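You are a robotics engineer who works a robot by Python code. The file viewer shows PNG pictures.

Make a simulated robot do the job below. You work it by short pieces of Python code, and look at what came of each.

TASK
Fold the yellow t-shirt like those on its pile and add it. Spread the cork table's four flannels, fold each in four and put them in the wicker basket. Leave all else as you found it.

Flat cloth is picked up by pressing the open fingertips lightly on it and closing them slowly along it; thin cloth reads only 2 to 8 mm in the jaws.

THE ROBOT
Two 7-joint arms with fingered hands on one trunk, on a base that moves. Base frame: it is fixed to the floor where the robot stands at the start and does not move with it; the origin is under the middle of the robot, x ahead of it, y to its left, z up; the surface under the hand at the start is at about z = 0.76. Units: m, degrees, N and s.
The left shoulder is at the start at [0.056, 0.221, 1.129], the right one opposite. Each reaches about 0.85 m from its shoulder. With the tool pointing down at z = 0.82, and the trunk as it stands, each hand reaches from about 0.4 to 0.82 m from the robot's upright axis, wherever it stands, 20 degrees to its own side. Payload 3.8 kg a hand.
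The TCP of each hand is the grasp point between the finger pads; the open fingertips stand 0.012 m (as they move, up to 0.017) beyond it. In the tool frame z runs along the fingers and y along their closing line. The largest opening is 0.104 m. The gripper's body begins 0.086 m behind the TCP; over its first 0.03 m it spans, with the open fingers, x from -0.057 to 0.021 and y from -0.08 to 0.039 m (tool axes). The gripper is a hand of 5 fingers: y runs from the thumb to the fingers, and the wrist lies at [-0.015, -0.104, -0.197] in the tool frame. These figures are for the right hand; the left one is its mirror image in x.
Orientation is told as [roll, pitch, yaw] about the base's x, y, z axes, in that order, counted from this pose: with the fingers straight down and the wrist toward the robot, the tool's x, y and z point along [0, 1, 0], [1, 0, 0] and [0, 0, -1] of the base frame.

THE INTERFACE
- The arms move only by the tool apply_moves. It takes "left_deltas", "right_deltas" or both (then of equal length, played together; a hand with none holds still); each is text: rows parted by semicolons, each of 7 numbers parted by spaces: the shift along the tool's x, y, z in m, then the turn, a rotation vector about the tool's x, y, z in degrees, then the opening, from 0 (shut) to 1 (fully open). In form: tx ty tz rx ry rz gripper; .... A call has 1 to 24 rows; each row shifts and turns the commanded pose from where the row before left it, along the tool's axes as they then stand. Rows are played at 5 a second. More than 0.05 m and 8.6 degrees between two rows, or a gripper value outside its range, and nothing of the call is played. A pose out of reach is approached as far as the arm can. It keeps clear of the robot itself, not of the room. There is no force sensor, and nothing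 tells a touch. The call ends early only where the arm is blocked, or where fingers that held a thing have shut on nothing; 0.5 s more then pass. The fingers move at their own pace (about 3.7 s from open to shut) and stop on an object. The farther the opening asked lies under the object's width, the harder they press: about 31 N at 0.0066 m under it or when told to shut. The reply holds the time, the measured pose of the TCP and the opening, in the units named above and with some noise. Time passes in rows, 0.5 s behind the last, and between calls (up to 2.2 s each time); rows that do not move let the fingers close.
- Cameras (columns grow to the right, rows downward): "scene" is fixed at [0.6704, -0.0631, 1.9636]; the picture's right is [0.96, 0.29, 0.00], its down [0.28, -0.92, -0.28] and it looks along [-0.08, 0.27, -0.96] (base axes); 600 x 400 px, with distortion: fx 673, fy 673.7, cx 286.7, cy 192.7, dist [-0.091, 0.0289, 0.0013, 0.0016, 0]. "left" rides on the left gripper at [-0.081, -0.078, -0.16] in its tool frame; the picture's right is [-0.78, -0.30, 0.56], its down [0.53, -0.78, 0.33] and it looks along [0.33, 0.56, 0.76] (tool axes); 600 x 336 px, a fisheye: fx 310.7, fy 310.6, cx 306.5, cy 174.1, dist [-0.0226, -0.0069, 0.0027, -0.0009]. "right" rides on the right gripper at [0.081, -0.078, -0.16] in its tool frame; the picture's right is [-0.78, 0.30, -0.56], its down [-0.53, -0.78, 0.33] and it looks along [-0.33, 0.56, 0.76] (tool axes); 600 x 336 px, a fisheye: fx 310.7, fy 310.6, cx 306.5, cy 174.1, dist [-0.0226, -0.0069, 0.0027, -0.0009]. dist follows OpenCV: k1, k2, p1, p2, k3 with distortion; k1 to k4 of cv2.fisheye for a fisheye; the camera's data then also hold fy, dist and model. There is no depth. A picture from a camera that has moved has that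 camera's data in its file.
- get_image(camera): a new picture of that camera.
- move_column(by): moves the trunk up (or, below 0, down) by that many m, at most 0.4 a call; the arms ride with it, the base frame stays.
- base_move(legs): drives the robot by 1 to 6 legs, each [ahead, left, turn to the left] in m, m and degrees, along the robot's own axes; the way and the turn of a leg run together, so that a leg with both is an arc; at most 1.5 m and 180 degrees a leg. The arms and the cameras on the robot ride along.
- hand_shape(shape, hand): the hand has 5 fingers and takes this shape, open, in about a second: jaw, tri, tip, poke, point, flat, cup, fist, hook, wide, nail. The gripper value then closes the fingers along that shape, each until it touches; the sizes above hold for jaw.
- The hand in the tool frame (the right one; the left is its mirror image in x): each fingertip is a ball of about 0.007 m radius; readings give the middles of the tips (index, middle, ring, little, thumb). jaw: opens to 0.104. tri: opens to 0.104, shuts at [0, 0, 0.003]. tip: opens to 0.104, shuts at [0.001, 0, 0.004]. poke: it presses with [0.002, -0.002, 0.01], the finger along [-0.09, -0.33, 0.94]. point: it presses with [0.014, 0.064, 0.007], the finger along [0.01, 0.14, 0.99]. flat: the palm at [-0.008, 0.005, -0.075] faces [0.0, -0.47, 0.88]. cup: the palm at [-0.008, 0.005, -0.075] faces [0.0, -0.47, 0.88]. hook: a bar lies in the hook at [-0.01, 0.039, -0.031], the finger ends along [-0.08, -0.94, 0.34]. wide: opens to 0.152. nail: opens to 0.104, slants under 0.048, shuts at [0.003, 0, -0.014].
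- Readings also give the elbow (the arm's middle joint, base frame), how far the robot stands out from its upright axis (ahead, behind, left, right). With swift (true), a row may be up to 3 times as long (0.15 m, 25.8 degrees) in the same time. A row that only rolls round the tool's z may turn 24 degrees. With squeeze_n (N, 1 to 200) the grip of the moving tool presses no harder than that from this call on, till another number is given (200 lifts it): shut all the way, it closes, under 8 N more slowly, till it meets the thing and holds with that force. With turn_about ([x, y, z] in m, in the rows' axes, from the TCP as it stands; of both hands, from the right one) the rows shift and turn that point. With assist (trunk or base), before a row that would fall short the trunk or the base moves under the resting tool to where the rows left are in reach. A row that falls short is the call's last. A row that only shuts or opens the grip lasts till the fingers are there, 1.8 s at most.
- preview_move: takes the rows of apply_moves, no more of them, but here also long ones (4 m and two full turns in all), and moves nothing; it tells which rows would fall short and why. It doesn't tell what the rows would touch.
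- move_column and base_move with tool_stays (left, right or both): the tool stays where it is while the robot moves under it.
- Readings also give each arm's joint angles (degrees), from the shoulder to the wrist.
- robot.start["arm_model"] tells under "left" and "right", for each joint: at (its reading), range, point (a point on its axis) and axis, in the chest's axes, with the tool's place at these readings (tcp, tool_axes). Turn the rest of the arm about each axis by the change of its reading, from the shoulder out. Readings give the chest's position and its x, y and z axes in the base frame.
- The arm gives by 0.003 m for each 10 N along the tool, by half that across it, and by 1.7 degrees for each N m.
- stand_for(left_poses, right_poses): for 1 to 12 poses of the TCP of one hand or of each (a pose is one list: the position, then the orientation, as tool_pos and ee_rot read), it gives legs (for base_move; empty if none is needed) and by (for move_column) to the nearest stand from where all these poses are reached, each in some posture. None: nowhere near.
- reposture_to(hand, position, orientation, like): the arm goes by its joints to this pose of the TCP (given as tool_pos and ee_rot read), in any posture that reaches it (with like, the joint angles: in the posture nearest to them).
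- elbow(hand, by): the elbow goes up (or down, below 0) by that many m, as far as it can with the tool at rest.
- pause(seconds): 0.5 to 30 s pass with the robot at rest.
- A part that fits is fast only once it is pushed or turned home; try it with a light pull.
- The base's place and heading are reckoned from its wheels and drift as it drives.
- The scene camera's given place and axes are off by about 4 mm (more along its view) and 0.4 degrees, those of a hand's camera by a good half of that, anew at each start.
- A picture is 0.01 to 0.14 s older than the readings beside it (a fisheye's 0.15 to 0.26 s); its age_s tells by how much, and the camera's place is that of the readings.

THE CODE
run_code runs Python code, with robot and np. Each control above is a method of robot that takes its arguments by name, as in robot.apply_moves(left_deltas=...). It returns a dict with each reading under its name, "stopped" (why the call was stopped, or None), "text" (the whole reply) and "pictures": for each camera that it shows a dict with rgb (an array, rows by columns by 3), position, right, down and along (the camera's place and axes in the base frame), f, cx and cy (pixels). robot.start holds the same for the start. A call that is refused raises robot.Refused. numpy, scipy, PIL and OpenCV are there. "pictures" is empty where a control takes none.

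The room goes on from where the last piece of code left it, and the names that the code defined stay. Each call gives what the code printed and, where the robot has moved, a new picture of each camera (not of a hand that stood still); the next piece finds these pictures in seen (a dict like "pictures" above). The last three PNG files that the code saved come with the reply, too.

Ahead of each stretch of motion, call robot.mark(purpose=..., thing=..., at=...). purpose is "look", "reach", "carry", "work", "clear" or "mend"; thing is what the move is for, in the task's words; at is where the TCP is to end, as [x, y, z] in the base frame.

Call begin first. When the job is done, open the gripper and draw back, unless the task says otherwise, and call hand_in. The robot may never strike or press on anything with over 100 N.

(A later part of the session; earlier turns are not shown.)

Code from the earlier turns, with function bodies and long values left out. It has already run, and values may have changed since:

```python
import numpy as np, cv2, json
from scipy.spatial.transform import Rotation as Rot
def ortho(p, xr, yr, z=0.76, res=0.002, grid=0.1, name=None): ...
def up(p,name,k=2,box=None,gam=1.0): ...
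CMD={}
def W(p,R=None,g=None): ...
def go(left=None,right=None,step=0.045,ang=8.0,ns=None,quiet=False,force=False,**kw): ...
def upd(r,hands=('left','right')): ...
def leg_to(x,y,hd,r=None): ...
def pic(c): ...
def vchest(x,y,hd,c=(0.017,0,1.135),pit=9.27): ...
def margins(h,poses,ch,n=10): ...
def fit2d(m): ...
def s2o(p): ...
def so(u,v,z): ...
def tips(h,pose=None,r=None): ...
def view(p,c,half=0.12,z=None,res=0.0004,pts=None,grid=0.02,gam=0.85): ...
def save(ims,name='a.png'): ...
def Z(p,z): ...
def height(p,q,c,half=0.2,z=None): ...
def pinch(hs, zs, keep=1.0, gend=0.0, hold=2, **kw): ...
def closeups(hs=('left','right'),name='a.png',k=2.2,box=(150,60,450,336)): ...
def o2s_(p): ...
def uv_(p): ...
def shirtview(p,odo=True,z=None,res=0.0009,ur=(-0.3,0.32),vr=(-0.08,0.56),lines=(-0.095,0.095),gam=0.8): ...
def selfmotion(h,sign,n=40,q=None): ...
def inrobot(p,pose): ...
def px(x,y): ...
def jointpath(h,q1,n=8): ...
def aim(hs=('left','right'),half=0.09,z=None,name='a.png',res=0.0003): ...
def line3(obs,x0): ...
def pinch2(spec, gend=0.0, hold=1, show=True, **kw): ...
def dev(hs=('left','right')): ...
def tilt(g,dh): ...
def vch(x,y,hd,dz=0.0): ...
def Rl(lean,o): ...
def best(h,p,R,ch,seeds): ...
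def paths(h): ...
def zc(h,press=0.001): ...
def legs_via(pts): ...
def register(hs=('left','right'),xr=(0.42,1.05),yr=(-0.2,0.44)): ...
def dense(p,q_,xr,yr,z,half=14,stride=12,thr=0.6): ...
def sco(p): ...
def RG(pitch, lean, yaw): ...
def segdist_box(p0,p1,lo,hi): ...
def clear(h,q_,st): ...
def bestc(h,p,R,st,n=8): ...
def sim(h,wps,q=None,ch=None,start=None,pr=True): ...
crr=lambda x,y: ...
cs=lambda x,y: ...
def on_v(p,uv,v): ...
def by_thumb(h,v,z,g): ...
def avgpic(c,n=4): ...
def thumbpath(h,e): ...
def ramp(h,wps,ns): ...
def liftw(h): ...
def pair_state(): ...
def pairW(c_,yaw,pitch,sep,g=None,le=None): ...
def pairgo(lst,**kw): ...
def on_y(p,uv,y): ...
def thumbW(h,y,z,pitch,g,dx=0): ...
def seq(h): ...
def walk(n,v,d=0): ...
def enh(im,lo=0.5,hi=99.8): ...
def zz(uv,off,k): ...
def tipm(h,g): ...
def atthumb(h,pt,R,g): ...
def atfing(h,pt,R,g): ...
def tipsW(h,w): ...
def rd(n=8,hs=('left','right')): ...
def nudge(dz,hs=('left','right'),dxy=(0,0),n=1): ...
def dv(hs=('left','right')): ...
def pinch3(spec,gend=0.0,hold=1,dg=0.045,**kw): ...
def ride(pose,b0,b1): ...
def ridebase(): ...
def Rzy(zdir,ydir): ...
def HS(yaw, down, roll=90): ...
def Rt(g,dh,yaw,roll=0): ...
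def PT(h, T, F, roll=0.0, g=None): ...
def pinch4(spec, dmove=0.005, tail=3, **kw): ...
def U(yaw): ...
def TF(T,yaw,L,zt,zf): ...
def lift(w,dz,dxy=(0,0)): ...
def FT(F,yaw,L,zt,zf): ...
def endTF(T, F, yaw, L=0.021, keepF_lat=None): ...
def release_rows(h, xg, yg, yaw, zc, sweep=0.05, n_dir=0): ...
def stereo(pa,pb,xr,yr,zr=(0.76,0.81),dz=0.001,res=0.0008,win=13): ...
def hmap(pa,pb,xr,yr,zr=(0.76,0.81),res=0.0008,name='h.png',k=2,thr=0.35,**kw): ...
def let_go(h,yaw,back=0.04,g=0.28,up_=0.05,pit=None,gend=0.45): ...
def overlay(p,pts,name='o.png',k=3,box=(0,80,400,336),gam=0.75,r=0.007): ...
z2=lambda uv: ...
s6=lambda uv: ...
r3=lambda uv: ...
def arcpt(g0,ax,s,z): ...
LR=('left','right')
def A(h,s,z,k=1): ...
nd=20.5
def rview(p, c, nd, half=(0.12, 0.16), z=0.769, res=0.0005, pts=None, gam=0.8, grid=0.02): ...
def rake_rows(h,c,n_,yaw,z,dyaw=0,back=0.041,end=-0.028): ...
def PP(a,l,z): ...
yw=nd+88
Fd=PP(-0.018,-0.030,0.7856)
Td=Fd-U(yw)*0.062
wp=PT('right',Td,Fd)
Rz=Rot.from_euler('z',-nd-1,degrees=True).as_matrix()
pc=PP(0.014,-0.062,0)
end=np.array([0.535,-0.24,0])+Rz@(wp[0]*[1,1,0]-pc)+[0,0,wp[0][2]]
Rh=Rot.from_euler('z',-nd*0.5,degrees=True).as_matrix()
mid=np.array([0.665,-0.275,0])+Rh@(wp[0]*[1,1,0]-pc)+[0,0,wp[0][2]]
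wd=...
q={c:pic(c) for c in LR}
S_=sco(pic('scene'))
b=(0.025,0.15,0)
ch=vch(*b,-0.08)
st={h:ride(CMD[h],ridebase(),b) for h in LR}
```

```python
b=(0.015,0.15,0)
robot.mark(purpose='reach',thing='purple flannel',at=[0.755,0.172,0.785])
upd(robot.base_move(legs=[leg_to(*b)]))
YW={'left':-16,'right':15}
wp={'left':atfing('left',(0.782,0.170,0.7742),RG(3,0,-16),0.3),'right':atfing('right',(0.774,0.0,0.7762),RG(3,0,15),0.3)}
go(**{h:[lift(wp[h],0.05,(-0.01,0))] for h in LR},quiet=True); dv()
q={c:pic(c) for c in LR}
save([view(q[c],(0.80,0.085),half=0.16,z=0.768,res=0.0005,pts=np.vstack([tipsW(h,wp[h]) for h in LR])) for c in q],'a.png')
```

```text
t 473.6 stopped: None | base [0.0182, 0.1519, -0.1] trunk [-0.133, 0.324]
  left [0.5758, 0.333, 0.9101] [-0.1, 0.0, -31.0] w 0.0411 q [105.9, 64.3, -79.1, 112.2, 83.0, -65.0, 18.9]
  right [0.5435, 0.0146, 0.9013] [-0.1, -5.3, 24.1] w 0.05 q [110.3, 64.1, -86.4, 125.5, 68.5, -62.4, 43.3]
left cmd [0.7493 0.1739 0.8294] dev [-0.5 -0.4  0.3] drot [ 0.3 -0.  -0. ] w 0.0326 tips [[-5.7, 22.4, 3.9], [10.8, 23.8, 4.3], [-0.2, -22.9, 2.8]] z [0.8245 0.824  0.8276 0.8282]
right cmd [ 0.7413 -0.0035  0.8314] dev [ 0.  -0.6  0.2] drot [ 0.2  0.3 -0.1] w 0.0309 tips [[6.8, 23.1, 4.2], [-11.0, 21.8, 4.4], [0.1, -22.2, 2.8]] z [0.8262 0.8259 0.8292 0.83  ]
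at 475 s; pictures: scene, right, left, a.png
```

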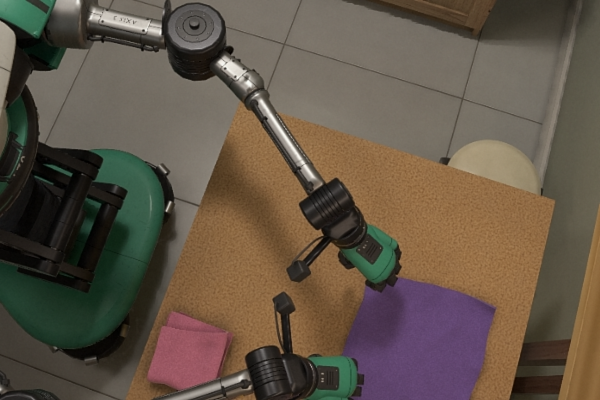

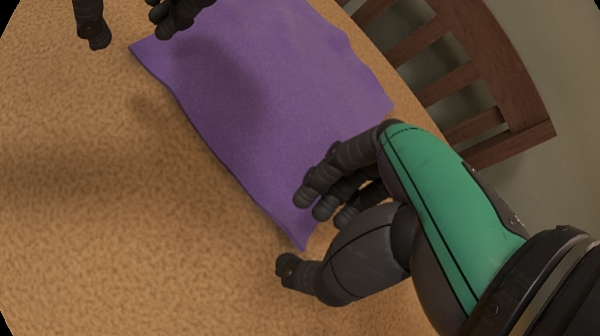

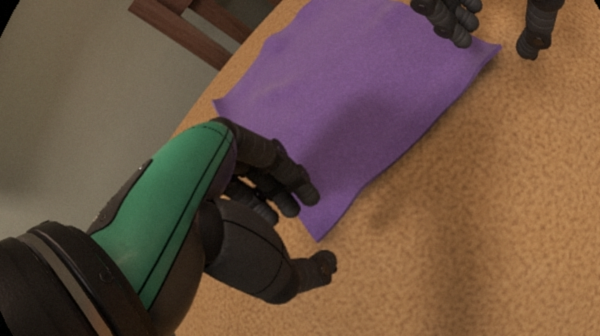

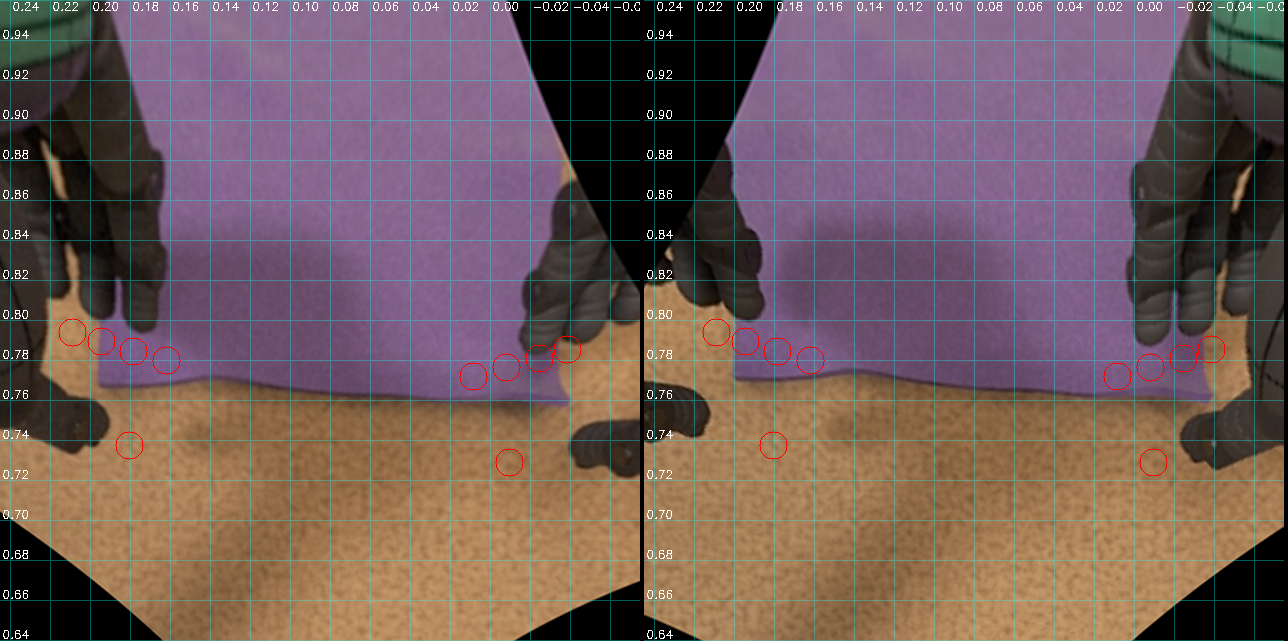

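```python
wp={'left':atfing('left',(0.787,0.169,0.7740),RG(3,0,-16),0.3),'right':atfing('right',(0.779,-0.003,0.7760),RG(3,0,15),0.3)}
go(**{h:[lift(wp[h],0.005),wp[h]] for h in LR},ns=[2,2],quiet=True); dv()
```

```text
left cmd [0.7643 0.1729 0.7792] dev [ 0.5 -0.4  0.3] drot [ 0.   0.2 -0.1] w 0.0326 tips [[-5.9, 22.1, 3.9], [10.8, 23.8, 4.3], [-0.2, -22.9, 2.8]] z [0.7744 0.774  0.7776 0.7779]
right cmd [ 0.7563 -0.0065  0.7812] dev [ 0.4 -0.7  1. ] drot [-0.   0.2  0. ] w 0.0309 tips [[6.8, 23.1, 4.2], [-11.0, 21.8, 4.4], [0.1, -22.2, 2.8]] z [0.7768 0.7766 0.78   0.7806]
at 477 s; pictures: scene, right, left
```

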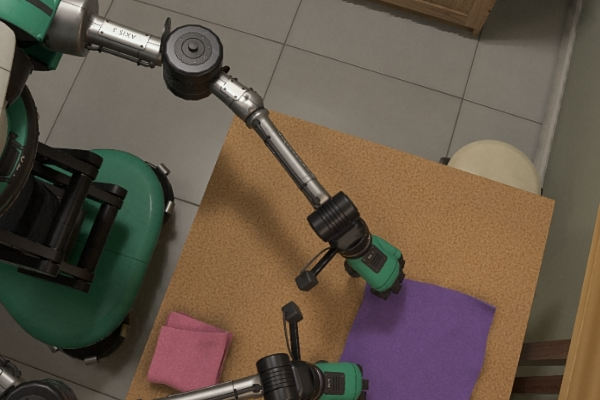

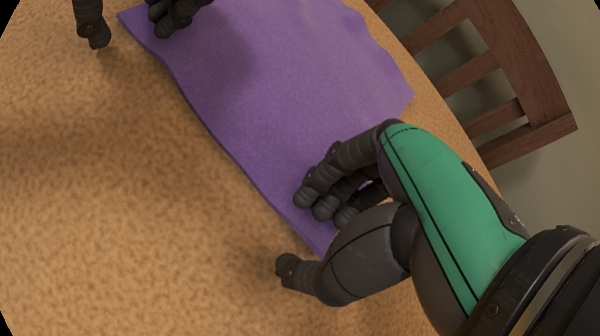

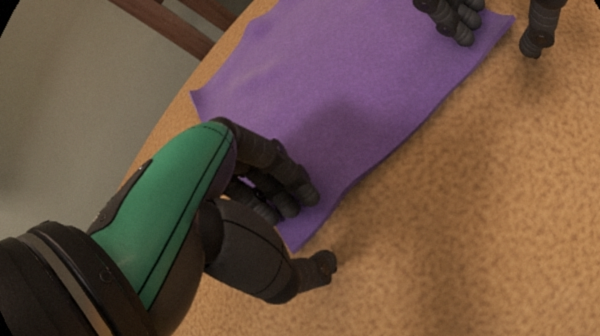

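```python
P0={'left':CMD['left'][0]+[0,0,-0.0013],'right':CMD['right'][0]+[0,0,-0.0006]}
robot.mark(purpose='carry',thing='purple flannel',at=(P0['left']+[-0.26,0.105,0]).tolist())
go(**{h:[W(P0[h]),W(P0[h]+[-0.01,0.004,0]),W(P0[h]+[-0.17,0.088,0.0003]),W(P0[h]+[-0.25,0.105,0.0005]),W(P0[h]+[-0.26,0.105,0.0005])] for h in LR},ns=[1,1,7,3,1],quiet=True); dv()
S_=sco(pic('scene')); save(ortho(S_,(0.38,0.9),(-0.15,0.4),0.768,0.001,0.05),'s.png')
```

```text
left cmd [0.5043 0.2779 0.7784] dev [ 0.8 -1.1  0.6] drot [-0.2  0.2 -0.1] w 0.0323 tips [[-5.5, 22.0, 4.6], [10.8, 23.8, 4.3], [-0.3, -23.7, 3.2]] z [0.7733 0.7736 0.7772 0.777 ]
right cmd [0.4963 0.0985 0.7811] dev [-0.7 -0.7  0.2] drot [-0.1  0.   0.2] w 0.0309 tips [[6.8, 23.1, 4.2], [-10.9, 22.9, 4.0], [0.1, -22.2, 2.8]] z [0.7759 0.7761 0.7792 0.7796]
at 480 s; pictures: scene, right, left, s.png
```

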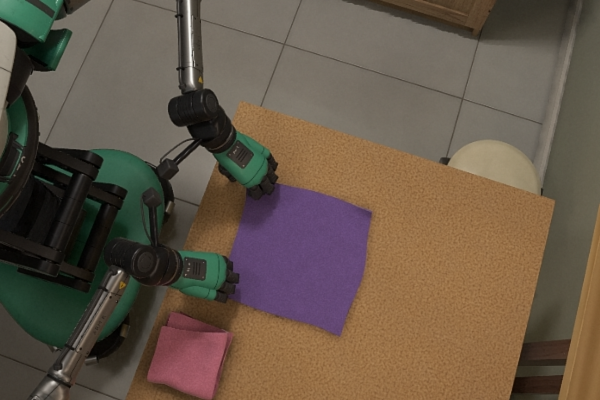

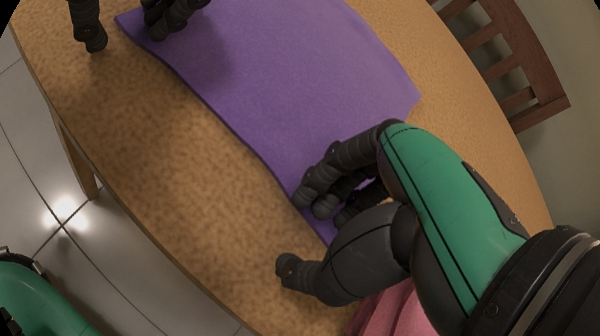

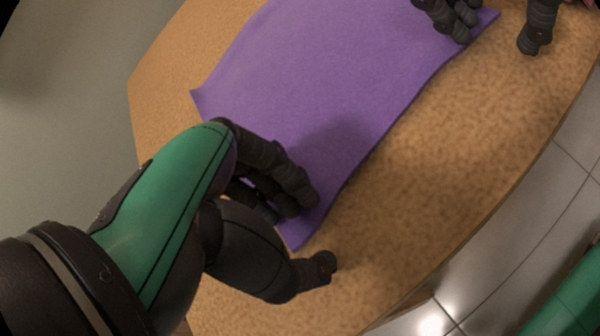

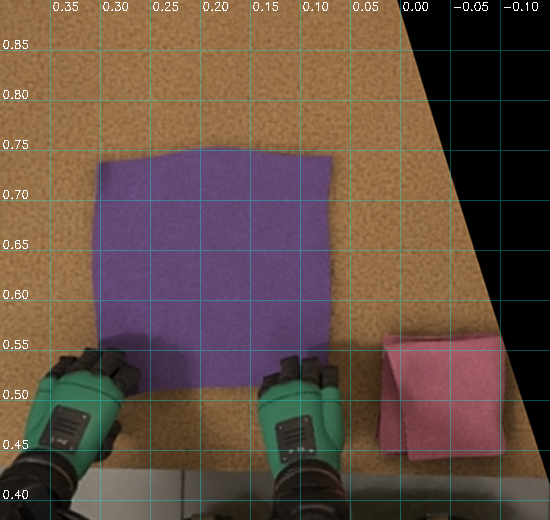

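```python
nd=1; n_=U(nd); e=U(nd-90); l_=U(nd+90)
FL=np.array([0.742,0.300,0]); FR=np.array([0.750,0.064,0]); YW={'left':nd-13,'right':nd+13}
S0={'left':FT(FL+e*0.027-n_*0.007,YW['left'],0.047,0.7738,0.7738),'right':FT(FR-e*0.027-n_*0.007,YW['right'],0.047,0.776,0.776)}
w0={h:PT(h,*S0[h]) for h in LR}
robot.mark(purpose='reach',thing='purple flannel',at=w0['left'][0].tolist())
go(**{h:[lift(CMD[h],0.025,(0.005,0)),lift(w0[h],0.045,(-0.05,0)),lift(w0[h],0.03)] for h in LR},ns=[2,4,2],quiet=True); dv()
q=aim(half=0.07,z=0.769)
```

```text
left cmd [0.7124 0.2778 0.8073] dev [ 0.2 -1.1  0.4] drot [0.2 0.1 0.1] w 0.033 tips [[-5.5, 22.8, 3.7], [10.8, 23.8, 4.3], [-0.3, -23.7, 3.2]] z [0.8043 0.8038 0.8074 0.8042]
right cmd [0.7197 0.0852 0.8095] dev [-0.9 -0.8  0.9] drot [-0.1  0.  -0. ] w 0.033 tips [[6.2, 23.0, 3.2], [-10.9, 22.9, 4.0], [-0.2, -24.1, 3.6]] z [0.8076 0.8068 0.8102 0.8063]
at 482 s; pictures: scene, right, left, a.png
```

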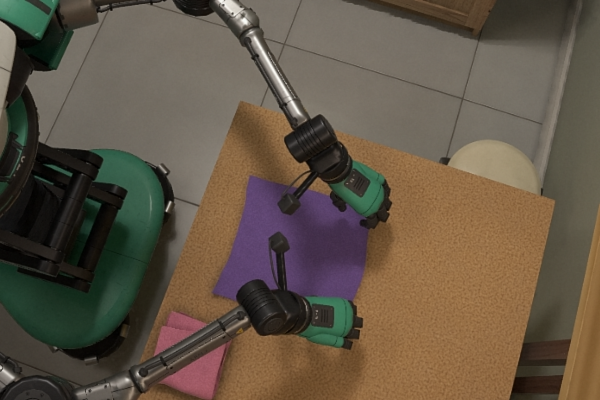

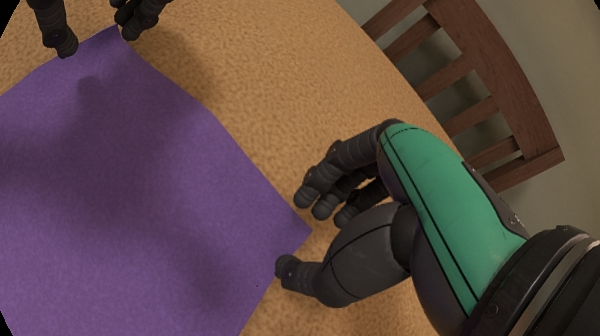

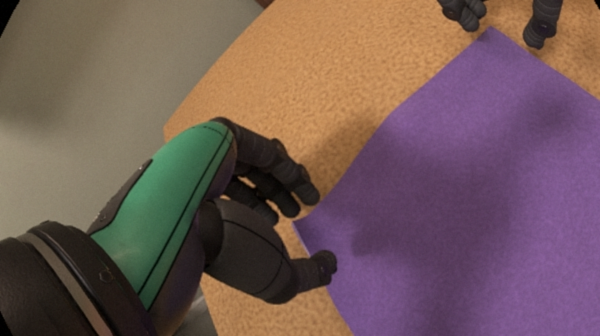

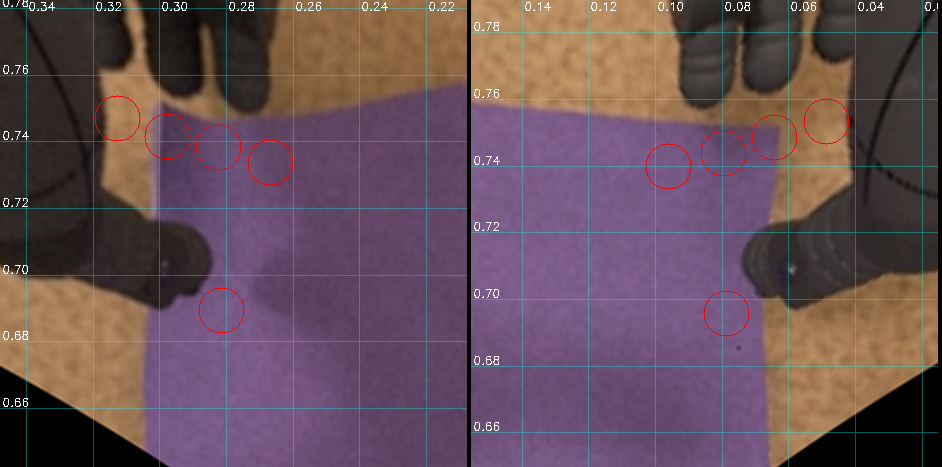

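```python
S0={'left':FT((0.7395,0.2735),YW['left'],0.047,0.7732,0.7732),'right':FT((0.7465,0.094),YW['right'],0.047,0.7755,0.7755)}
w0={h:PT(h,*S0[h]) for h in LR}
go(**{h:[lift(w0[h],0.004),w0[h]] for h in LR},ns=[2,2],quiet=True); dv()
```

```text
left cmd [0.7165 0.2784 0.7767] dev [ 0.1 -0.8  1.5] drot [0.1 0.1 0. ] w 0.032 tips [[-5.5, 22.8, 3.7], [10.8, 23.8, 4.3], [-0.3, -23.7, 3.2]] z [0.7748 0.7743 0.7779 0.7746]
right cmd [0.7236 0.0883 0.779 ] dev [-0.2 -1.   1.5] drot [-0.2 -0.   0.1] w 0.0333 tips [[4.9, 22.3, 4.1], [-10.9, 22.9, 4.0], [-0.2, -24.1, 3.6]] z [0.7769 0.777  0.7803 0.7764]
at 483 s; pictures: scene, right, left
```

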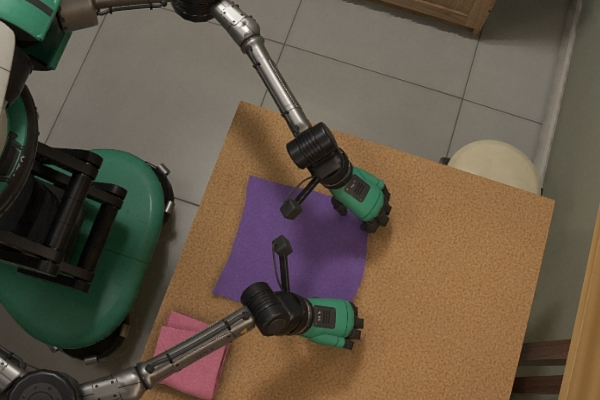

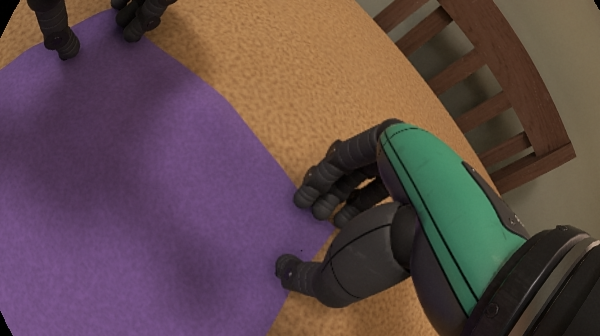

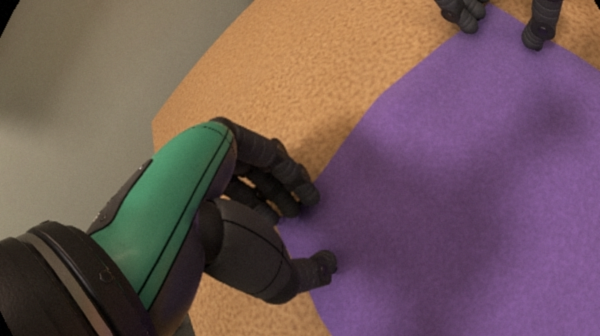

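```python
spec={}
for h,dz in(('left',-0.0002),('right',-0.0006)):
    T,F=[v+[0,0,dz] for v in S0[h]]; spec[h]=(T,F)+endTF(T,F,YW[h],0.021,nd)
robot.mark(purpose='work',thing='purple flannel',at=[0.555,0.275,0.79])
pinch4(spec,tail=4,squeeze_n=10)
G0={h:CMD[h][0].copy() for h in LR}
NAR={'left':e*0.0015,'right':-e*0.0015}; ax=-n_
go(**{h:[A(h,0.003,0.795),A(h,0.012,0.815)] for h in LR},ns=[2,2],quiet=True); dv()
```

```text
left cmd [0.7038 0.2753 0.7763] dev [ 1.4 -1.   1.4] drot [-0.1  0.1 -0. ] w 0.0112 tips [[-5.8, 12.3, 3.9], [11.5, 11.4, 2.5], [-1.9, -5.9, 1.7]] z [0.7741 0.7755 0.7774 0.7758]
right cmd [0.7109 0.091  0.7782] dev [-0.2 -1.8  1.4] drot [ 0.2 -0.   0.1] w 0.0129 tips [[5.9, 11.7, 2.4], [-10.2, 12.6, 3.4], [0.6, -5.2, 0.0]] z [0.7774 0.7765 0.7793 0.7795]
left cmd [0.6918 0.2735 0.815 ] dev [ 0.6 -0.6 -0.2] drot [-0.   0.1 -0. ] w 0.0102 tips [[-5.8, 12.3, 3.9], [10.8, 11.1, 2.7], [-1.2, -4.9, 1.2]] z [0.8112 0.8124 0.8141 0.8135]
right cmd [0.6989 0.0923 0.815 ] dev [-0.2 -1.4  0. ] drot [ 0.3 -0.   0.1] w 0.0105 tips [[5.9, 11.7, 2.4], [-10.9, 11.3, 3.0], [1.0, -3.7, 1.3]] z [0.8128 0.8122 0.8141 0.8136]
at 487 s; pictures: scene, right, left
```

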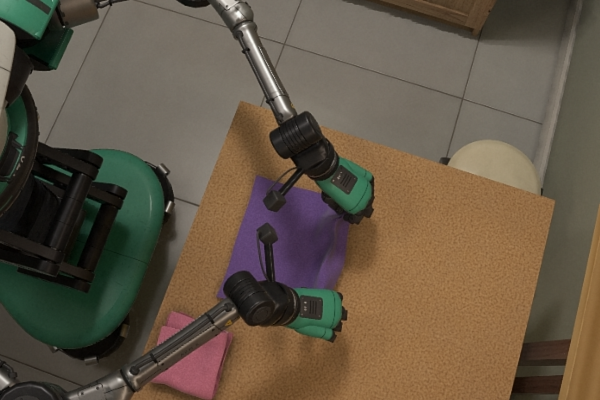

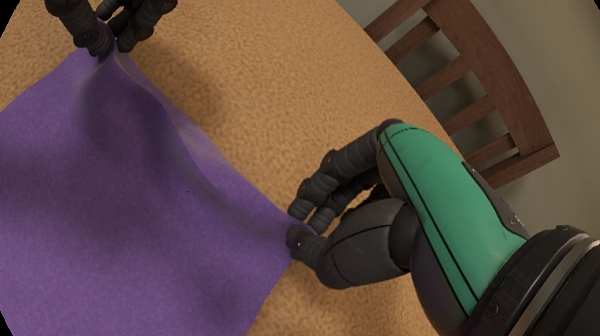

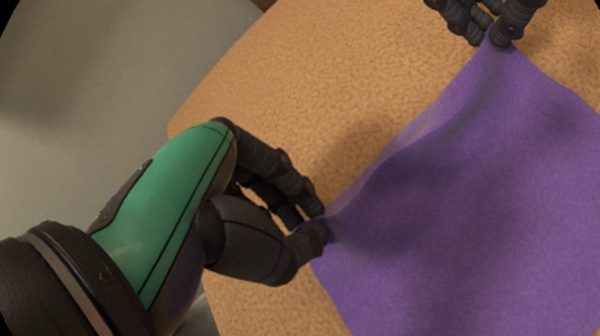

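```python
go(**{h:[A(h,0.035,0.835),A(h,0.072,0.844),A(h,0.108,0.834),A(h,0.128,0.818)] for h in LR},ns=[2,2,2,2],quiet=True); dv()
q={c:pic(c) for c in LR}
cc=(CMD['left'][0]+CMD['right'][0])/2; print(cc)
save([rview(q[c],cc,nd,pts=[CMD[h][0] for h in LR]) for c in q],'a.png')
```

```text
left cmd [0.5759 0.2715 0.818 ] dev [ 0.9 -0.8 -0.1] drot [ 0.1  0.  -0.1] w 0.0102 tips [[-5.8, 12.3, 3.9], [10.8, 11.1, 2.7], [-1.5, -5.4, 0.6]] z [0.8143 0.8155 0.8172 0.8172]
right cmd [0.5829 0.0903 0.818 ] dev [-0.2 -1.3  0. ] drot [ 0.2 -0.1  0.1] w 0.0105 tips [[5.9, 11.7, 2.4], [-10.9, 11.3, 3.0], [1.0, -3.7, 1.3]] z [0.8158 0.8153 0.8172 0.8166]
[0.57937923 0.18089399 0.818     ]
at 490 s; pictures: scene, right, left, a.png
```

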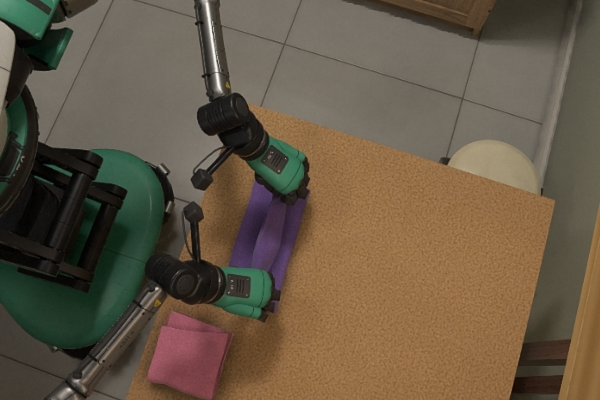

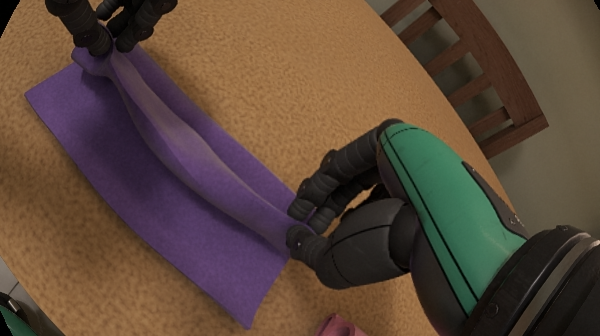

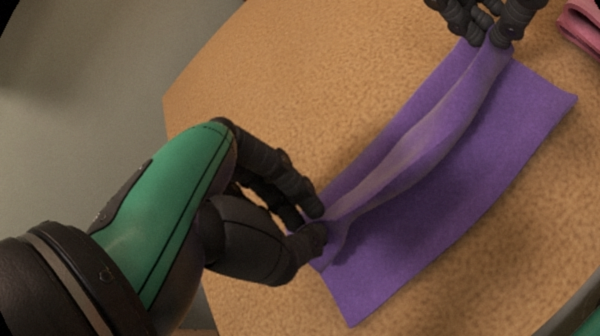

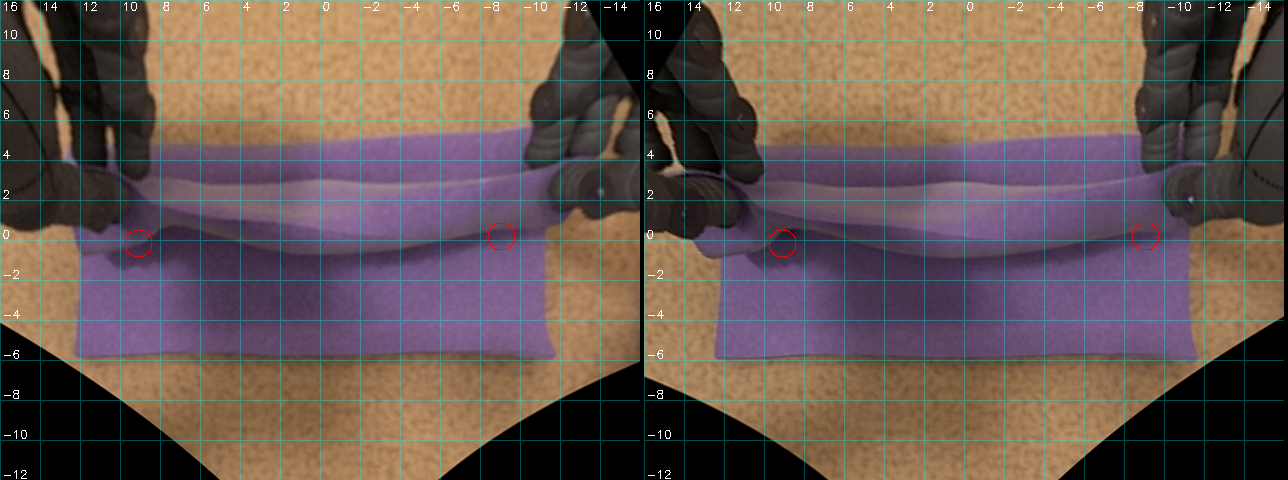

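```python
Cw={'left':A('left',0.134,0.795)[0]+l_*0.003,'right':A('right',0.137,0.795)[0]+l_*0.003}
go(**{h:[W(Cw[h]),W(Cw[h]+[0,0,-0.003],None,0.25),W(Cw[h]+[0.0,0,0.001],None,0.75)] for h in LR},ns=[2,3,6],quiet=True); dv()
q={c:pic(c) for c in LR}
cc=(CMD['left'][0]+CMD['right'][0])/2
save([rview(q[c],cc,nd,z=0.773,pts=np.vstack([tips('left'),tips('right')])) for c in q],'a.png')
```

```text
left cmd [0.5698 0.2744 0.796 ] dev [ 0.5 -1.1 -0.6] drot [ 0.1  0.  -0. ] w 0.0762 tips [[-6.5, 45.6, 3.5], [11.5, 46.5, 3.9], [0.0, -46.8, 3.5]] z [0.7929 0.7926 0.7964 0.7908]
right cmd [0.5738 0.0931 0.796 ] dev [ 0.6 -1.3  0.3] drot [ 0.2 -0.1  0.1] w 0.0809 tips [[6.0, 45.8, 4.4], [-11.2, 46.1, 3.5], [0.1, -47.6, 3.6]] z [0.7928 0.7938 0.7972 0.7917]
at 493 s; pictures: scene, right, left, a.png
```

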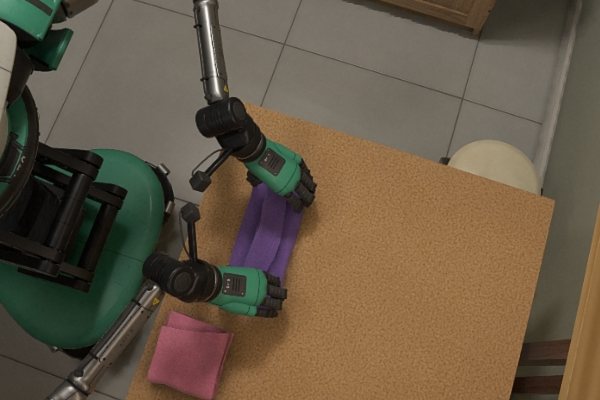

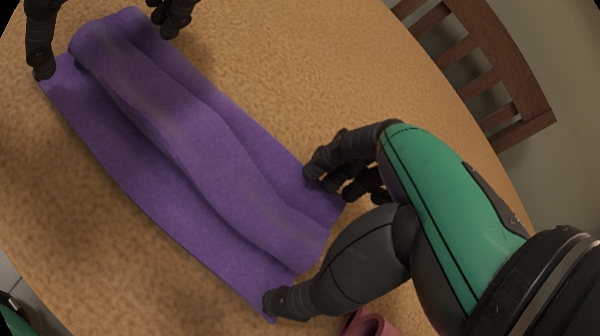

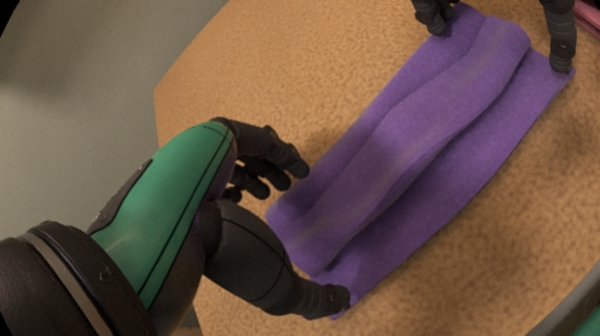

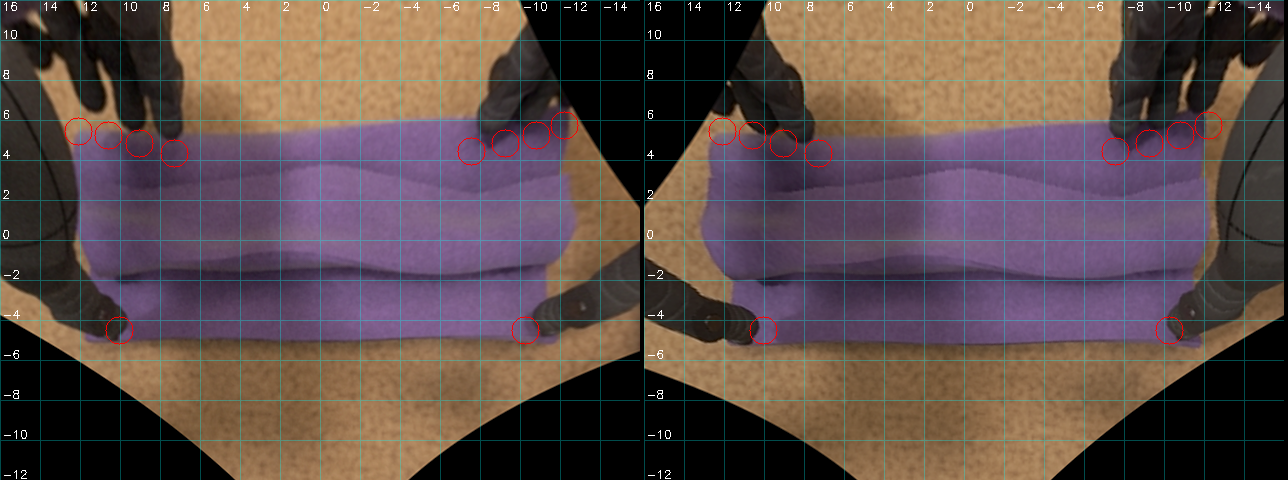

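```python
wl=rake_rows('left',Cw['left'],n_,YW['left'],0.7835,-8,back=0.037,end=-0.03); wr=rake_rows('right',Cw['right'],n_,YW['right'],0.786,4,back=0.035,end=-0.03)
for w in(wl,wr): w[-1][0][2]-=0.015
go(left=wl,right=wr,ns=[2,3,3,2],quiet=True); dv()
q={c:pic(c) for c in LR}
save([rview(q[c],cc,nd,z=0.771) for c in q],'a.png'); print(cc)
```

```text
left cmd [0.5036 0.2764 0.8205] dev [ 0.4 -0.4 -0.4] drot [-0.  0. -0.] w 0.0592 tips [[-6.3, 36.4, 4.5], [11.3, 39.0, 4.3], [0.0, -36.0, 2.7]] z [0.8156 0.8158 0.8186 0.8174]
right cmd [0.5065 0.0897 0.823 ] dev [-0.9 -0.9  0.4] drot [ 0.1 -0.1 -0.1] w 0.067 tips [[6.6, 39.5, 3.8], [-10.7, 39.5, 3.3], [-0.1, -40.2, 4.5]] z [0.8195 0.82   0.8233 0.819 ]
[0.57182801 0.18376264 0.796     ]
at 496 s; pictures: scene, right, left, a.png
```

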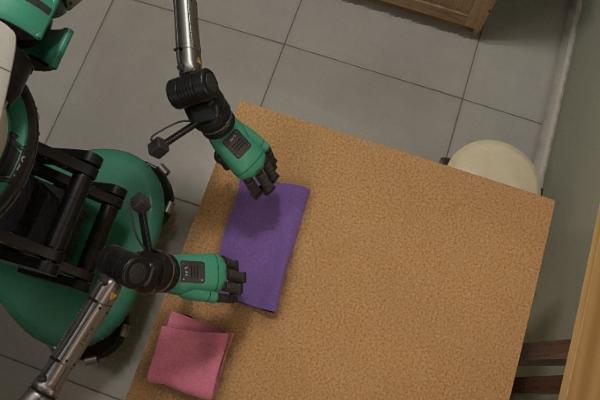

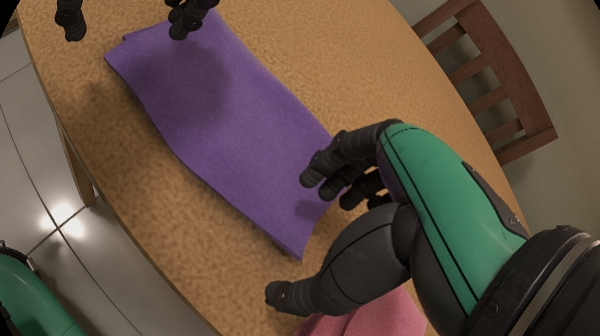

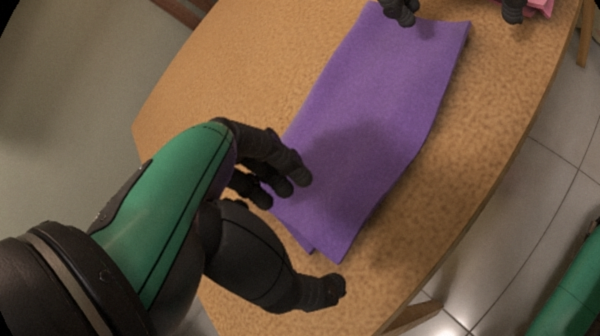

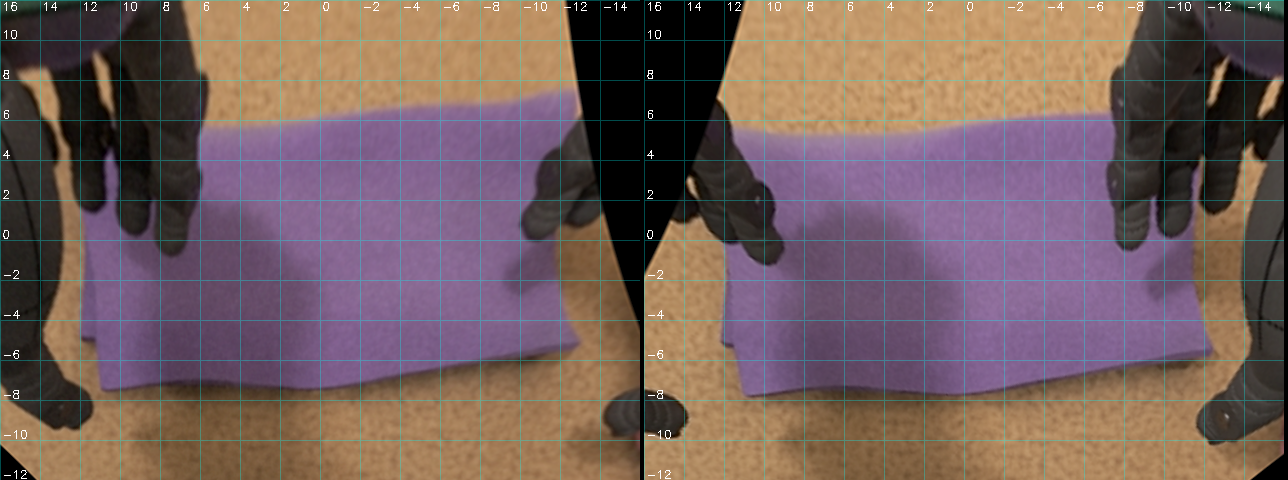

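```python
Rk=RG(7,0,-22); z=0.7808; l=0.058
wl=[atfing('left',PP(0.017,l,z+0.022),Rk,0.45),atfing('left',PP(0.019,l,z),Rk,0.45),atfing('left',PP(0.052,l+0.004,z),Rk,0.45),atfing('left',PP(0.052,l+0.004,z+0.04),RG(3,0,-26),0.4)]
wr=[W((0.52,0.03,0.87),(0,0,28),0.4),W((0.53,-0.02,0.89),(0,0,35),0.4),W((0.54,-0.07,0.90),(0,0,42),0.4),W((0.545,-0.09,0.905),(0,-4,45),0.4)]
robot.mark(purpose='work',thing='purple flannel',at=wl[2][0].tolist())
go(left=wl,right=wr,ns=[3,2,5,2],quiet=True); dv()
q={c:pic(c) for c in LR}
save([rview(q[c],cc,nd,z=0.771) for c in q],'a.png')
```

```text
left cmd [0.5964 0.2567 0.8263] dev [ 0.8 -0.7 -0.5] drot [-0.   0.2  0.1] w 0.0418 tips [[-6.4, 27.3, 4.3], [10.4, 27.7, 4.6], [0.0, -29.2, 3.2]] z [0.8201 0.8198 0.8243 0.8241]
right cmd [ 0.545 -0.09   0.905] dev [-1.  -0.6  0.3] drot [-0.2 -0.   0.1] w 0.0408 tips [[5.9, 28.5, 4.3], [-11.9, 28.2, 4.2], [0.9, -29.5, 2.9]] z [0.9031 0.9032 0.9075 0.9002]
at 499 s; pictures: scene, right, left, a.png
```

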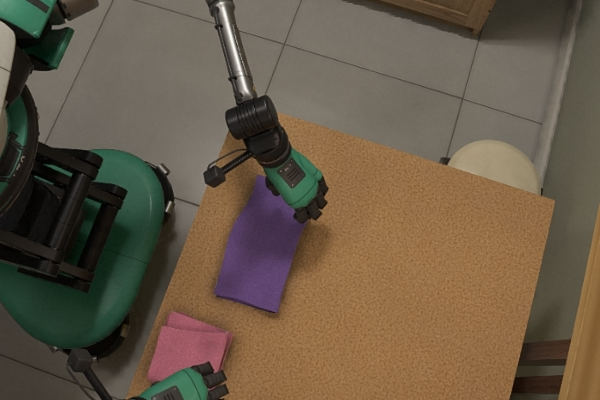

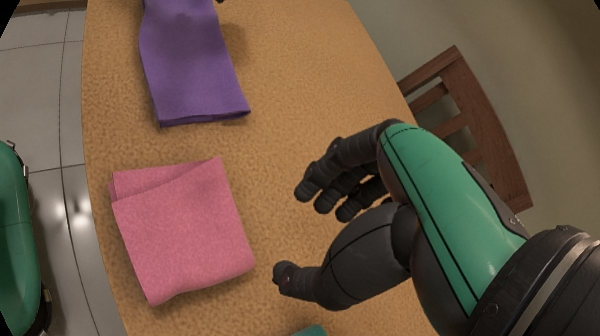

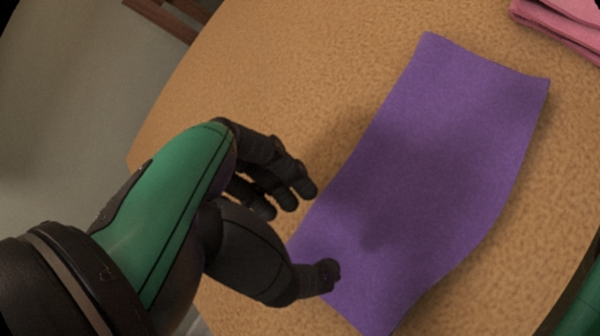

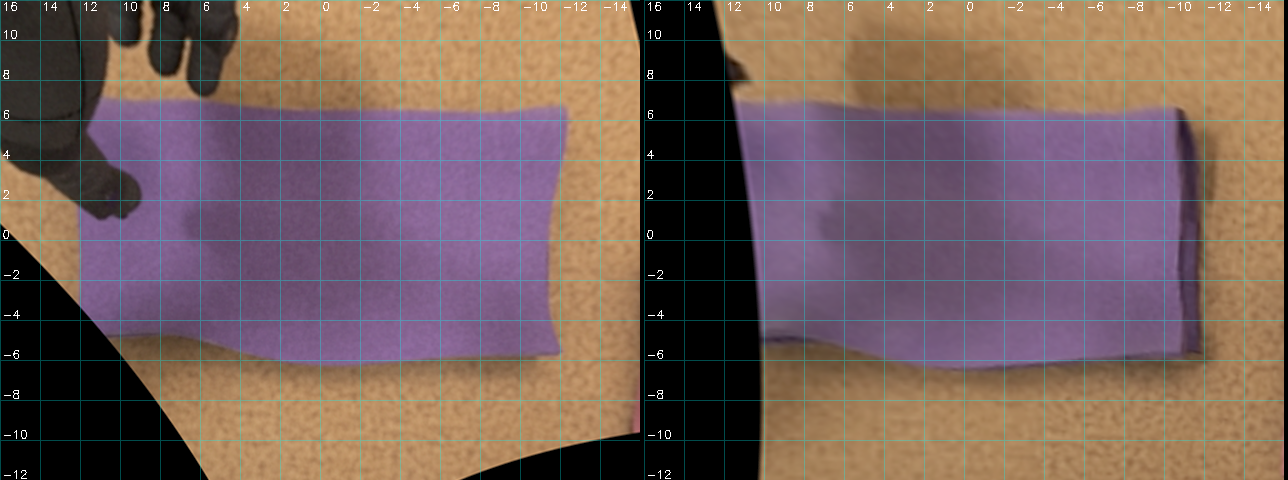

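```python
yw=-89
Fn=PP(-0.002,-0.125,0.7715); Tn=Fn-U(yw)*0.056; Tn[2]=0.7765
w0=PT('left',Tn,Fn)
robot.mark(purpose='reach',thing='purple flannel',at=w0[0].tolist())
go(left=[W(PP(0.01,-0.03,0.83),(0,3,-68),0.4),lift(w0,0.025)],right=[W((0.545,-0.12,0.905)),W((0.545,-0.135,0.905))],quiet=True); dv()
q={c:pic(c) for c in LR}
save([rview(q[c],PP(0.0,-0.1,0),nd,half=(0.09,0.09),z=0.770,res=0.0003,pts=tips('left')) for c in q],'a.png')
```

```text
left cmd [0.5715 0.0865 0.8025] dev [-0.1 -0.6 -0.9] drot [-0.3 -0.2  0. ] w 0.0418 tips [[-6.4, 27.3, 4.3], [10.4, 27.7, 4.6], [0.0, -29.2, 3.2]] z [0.7954 0.795  0.7994 0.8004]
right cmd [ 0.545 -0.135  0.905] dev [-0.7  0.   0. ] drot [-0.2 -0.   0.1] w 0.0408 tips [[5.9, 28.5, 4.3], [-11.9, 28.2, 4.2], [0.9, -29.5, 2.9]] z [0.9028 0.9029 0.9072 0.8999]
at 502 s; pictures: scene, right, left, a.png
```

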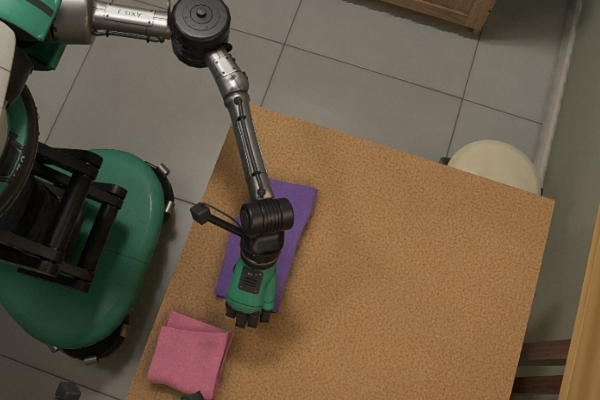

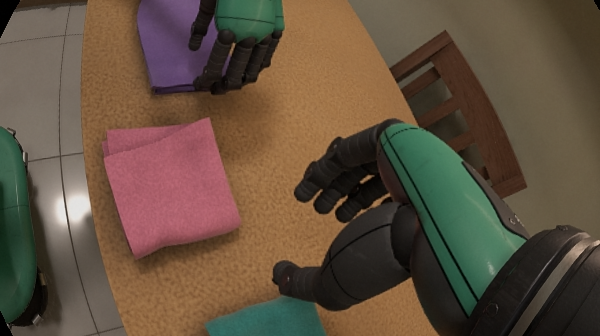

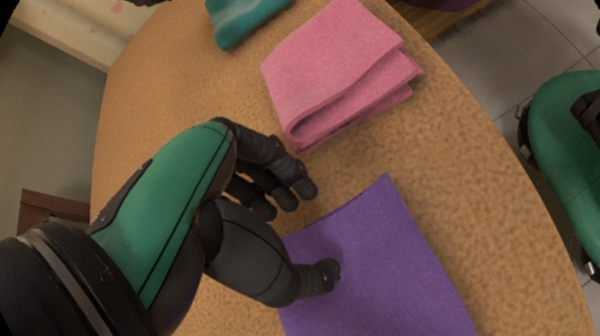

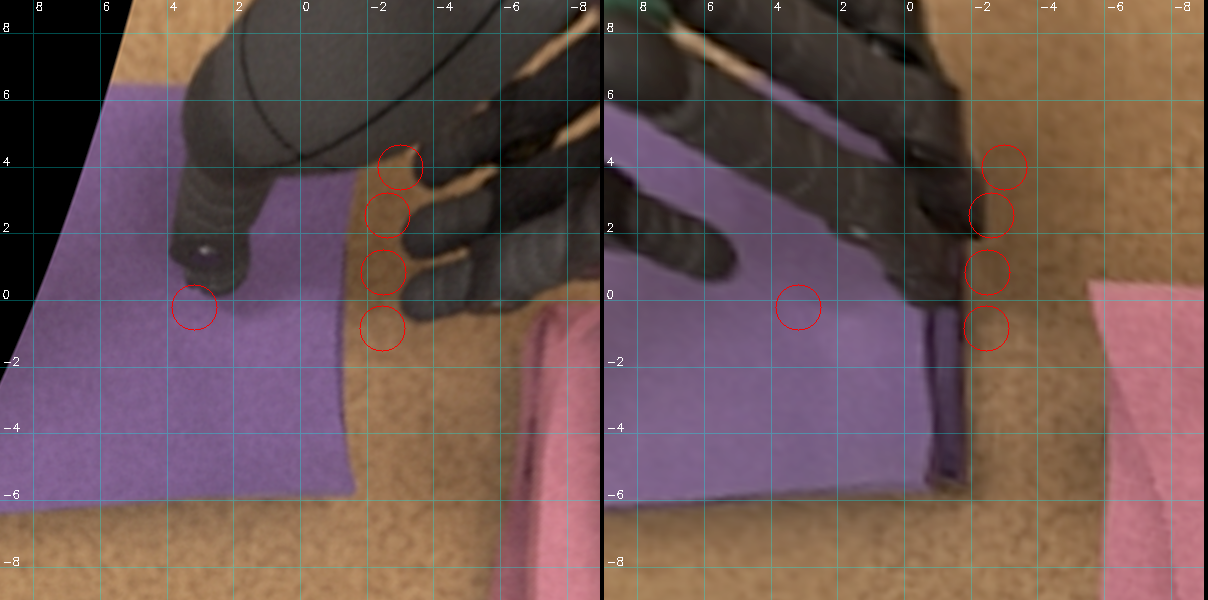

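```python
go(left=[lift(w0,0.004),w0],ns=[2,2],quiet=True); dv(('left',))
```

```text
left cmd [0.5715 0.0865 0.7775] dev [ 0.7 -0.8  0.1] drot [ 0.1 -0.1 -0. ] w 0.0418 tips [[-6.4, 27.3, 4.3], [10.4, 27.7, 4.6], [0.0, -29.2, 3.2]] z [0.7712 0.7709 0.7753 0.7766]
at 503 s; pictures: scene, left
```

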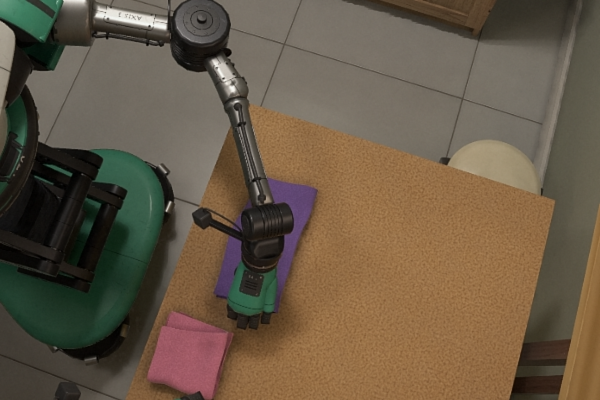

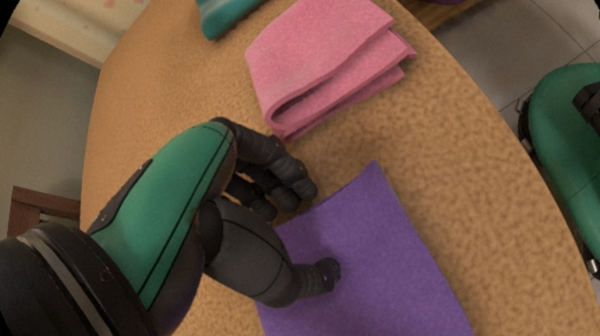

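```python
Fn[2]-=0.0006; Tn[2]-=0.0006
T1,F1=endTF(Tn,Fn,yw,0.024,yw); F1[2]=Fn[2]+0.0008
robot.mark(purpose='work',thing='purple flannel',at=PP(0.0,0.07,0.8).tolist())
pinch4({'left':(Tn,Fn,T1,F1)},tail=4,squeeze_n=10)
g0=CMD['left'][0].copy(); ax=U(nd+89)
w1,w2=arcpt(g0,ax,0.003,0.795),arcpt(g0,ax,0.012,0.816); w1[1]=RG(5,0,yw); w2[1]=RG(0,0,yw)
go(left=[w1,w2],ns=[2,2],quiet=True); dv(('left',))
q={c:pic(c) for c in LR}
up(q['right'],'r.png',k=6,box=(120,0,310,130),gam=0.7); up(q['left'],'l.png',k=3,box=(200,100,520,336),gam=0.7); print((g0-cc)@l_)
```

```text
left cmd [0.5713 0.1023 0.7773] dev [-0.1 -1.2  0. ] drot [-0.   0.1 -0.2] w 0.0143 tips [[-6.1, 12.5, 4.4], [10.8, 14.3, 2.8], [-1.1, -8.2, 0.0]] z [0.7712 0.7726 0.7758 0.7784]
left cmd [0.5713 0.1143 0.816 ] dev [ 0.5 -0.4  0. ] drot [ 0.1  0.3 -0.1] w 0.0105 tips [[-6.1, 12.5, 4.4], [11.2, 12.1, 3.7], [-0.8, -6.7, 1.2]] z [0.8115 0.8123 0.8155 0.8148]
-0.08148841093996471
at 507 s; pictures: scene, left, r.png, l.png
```

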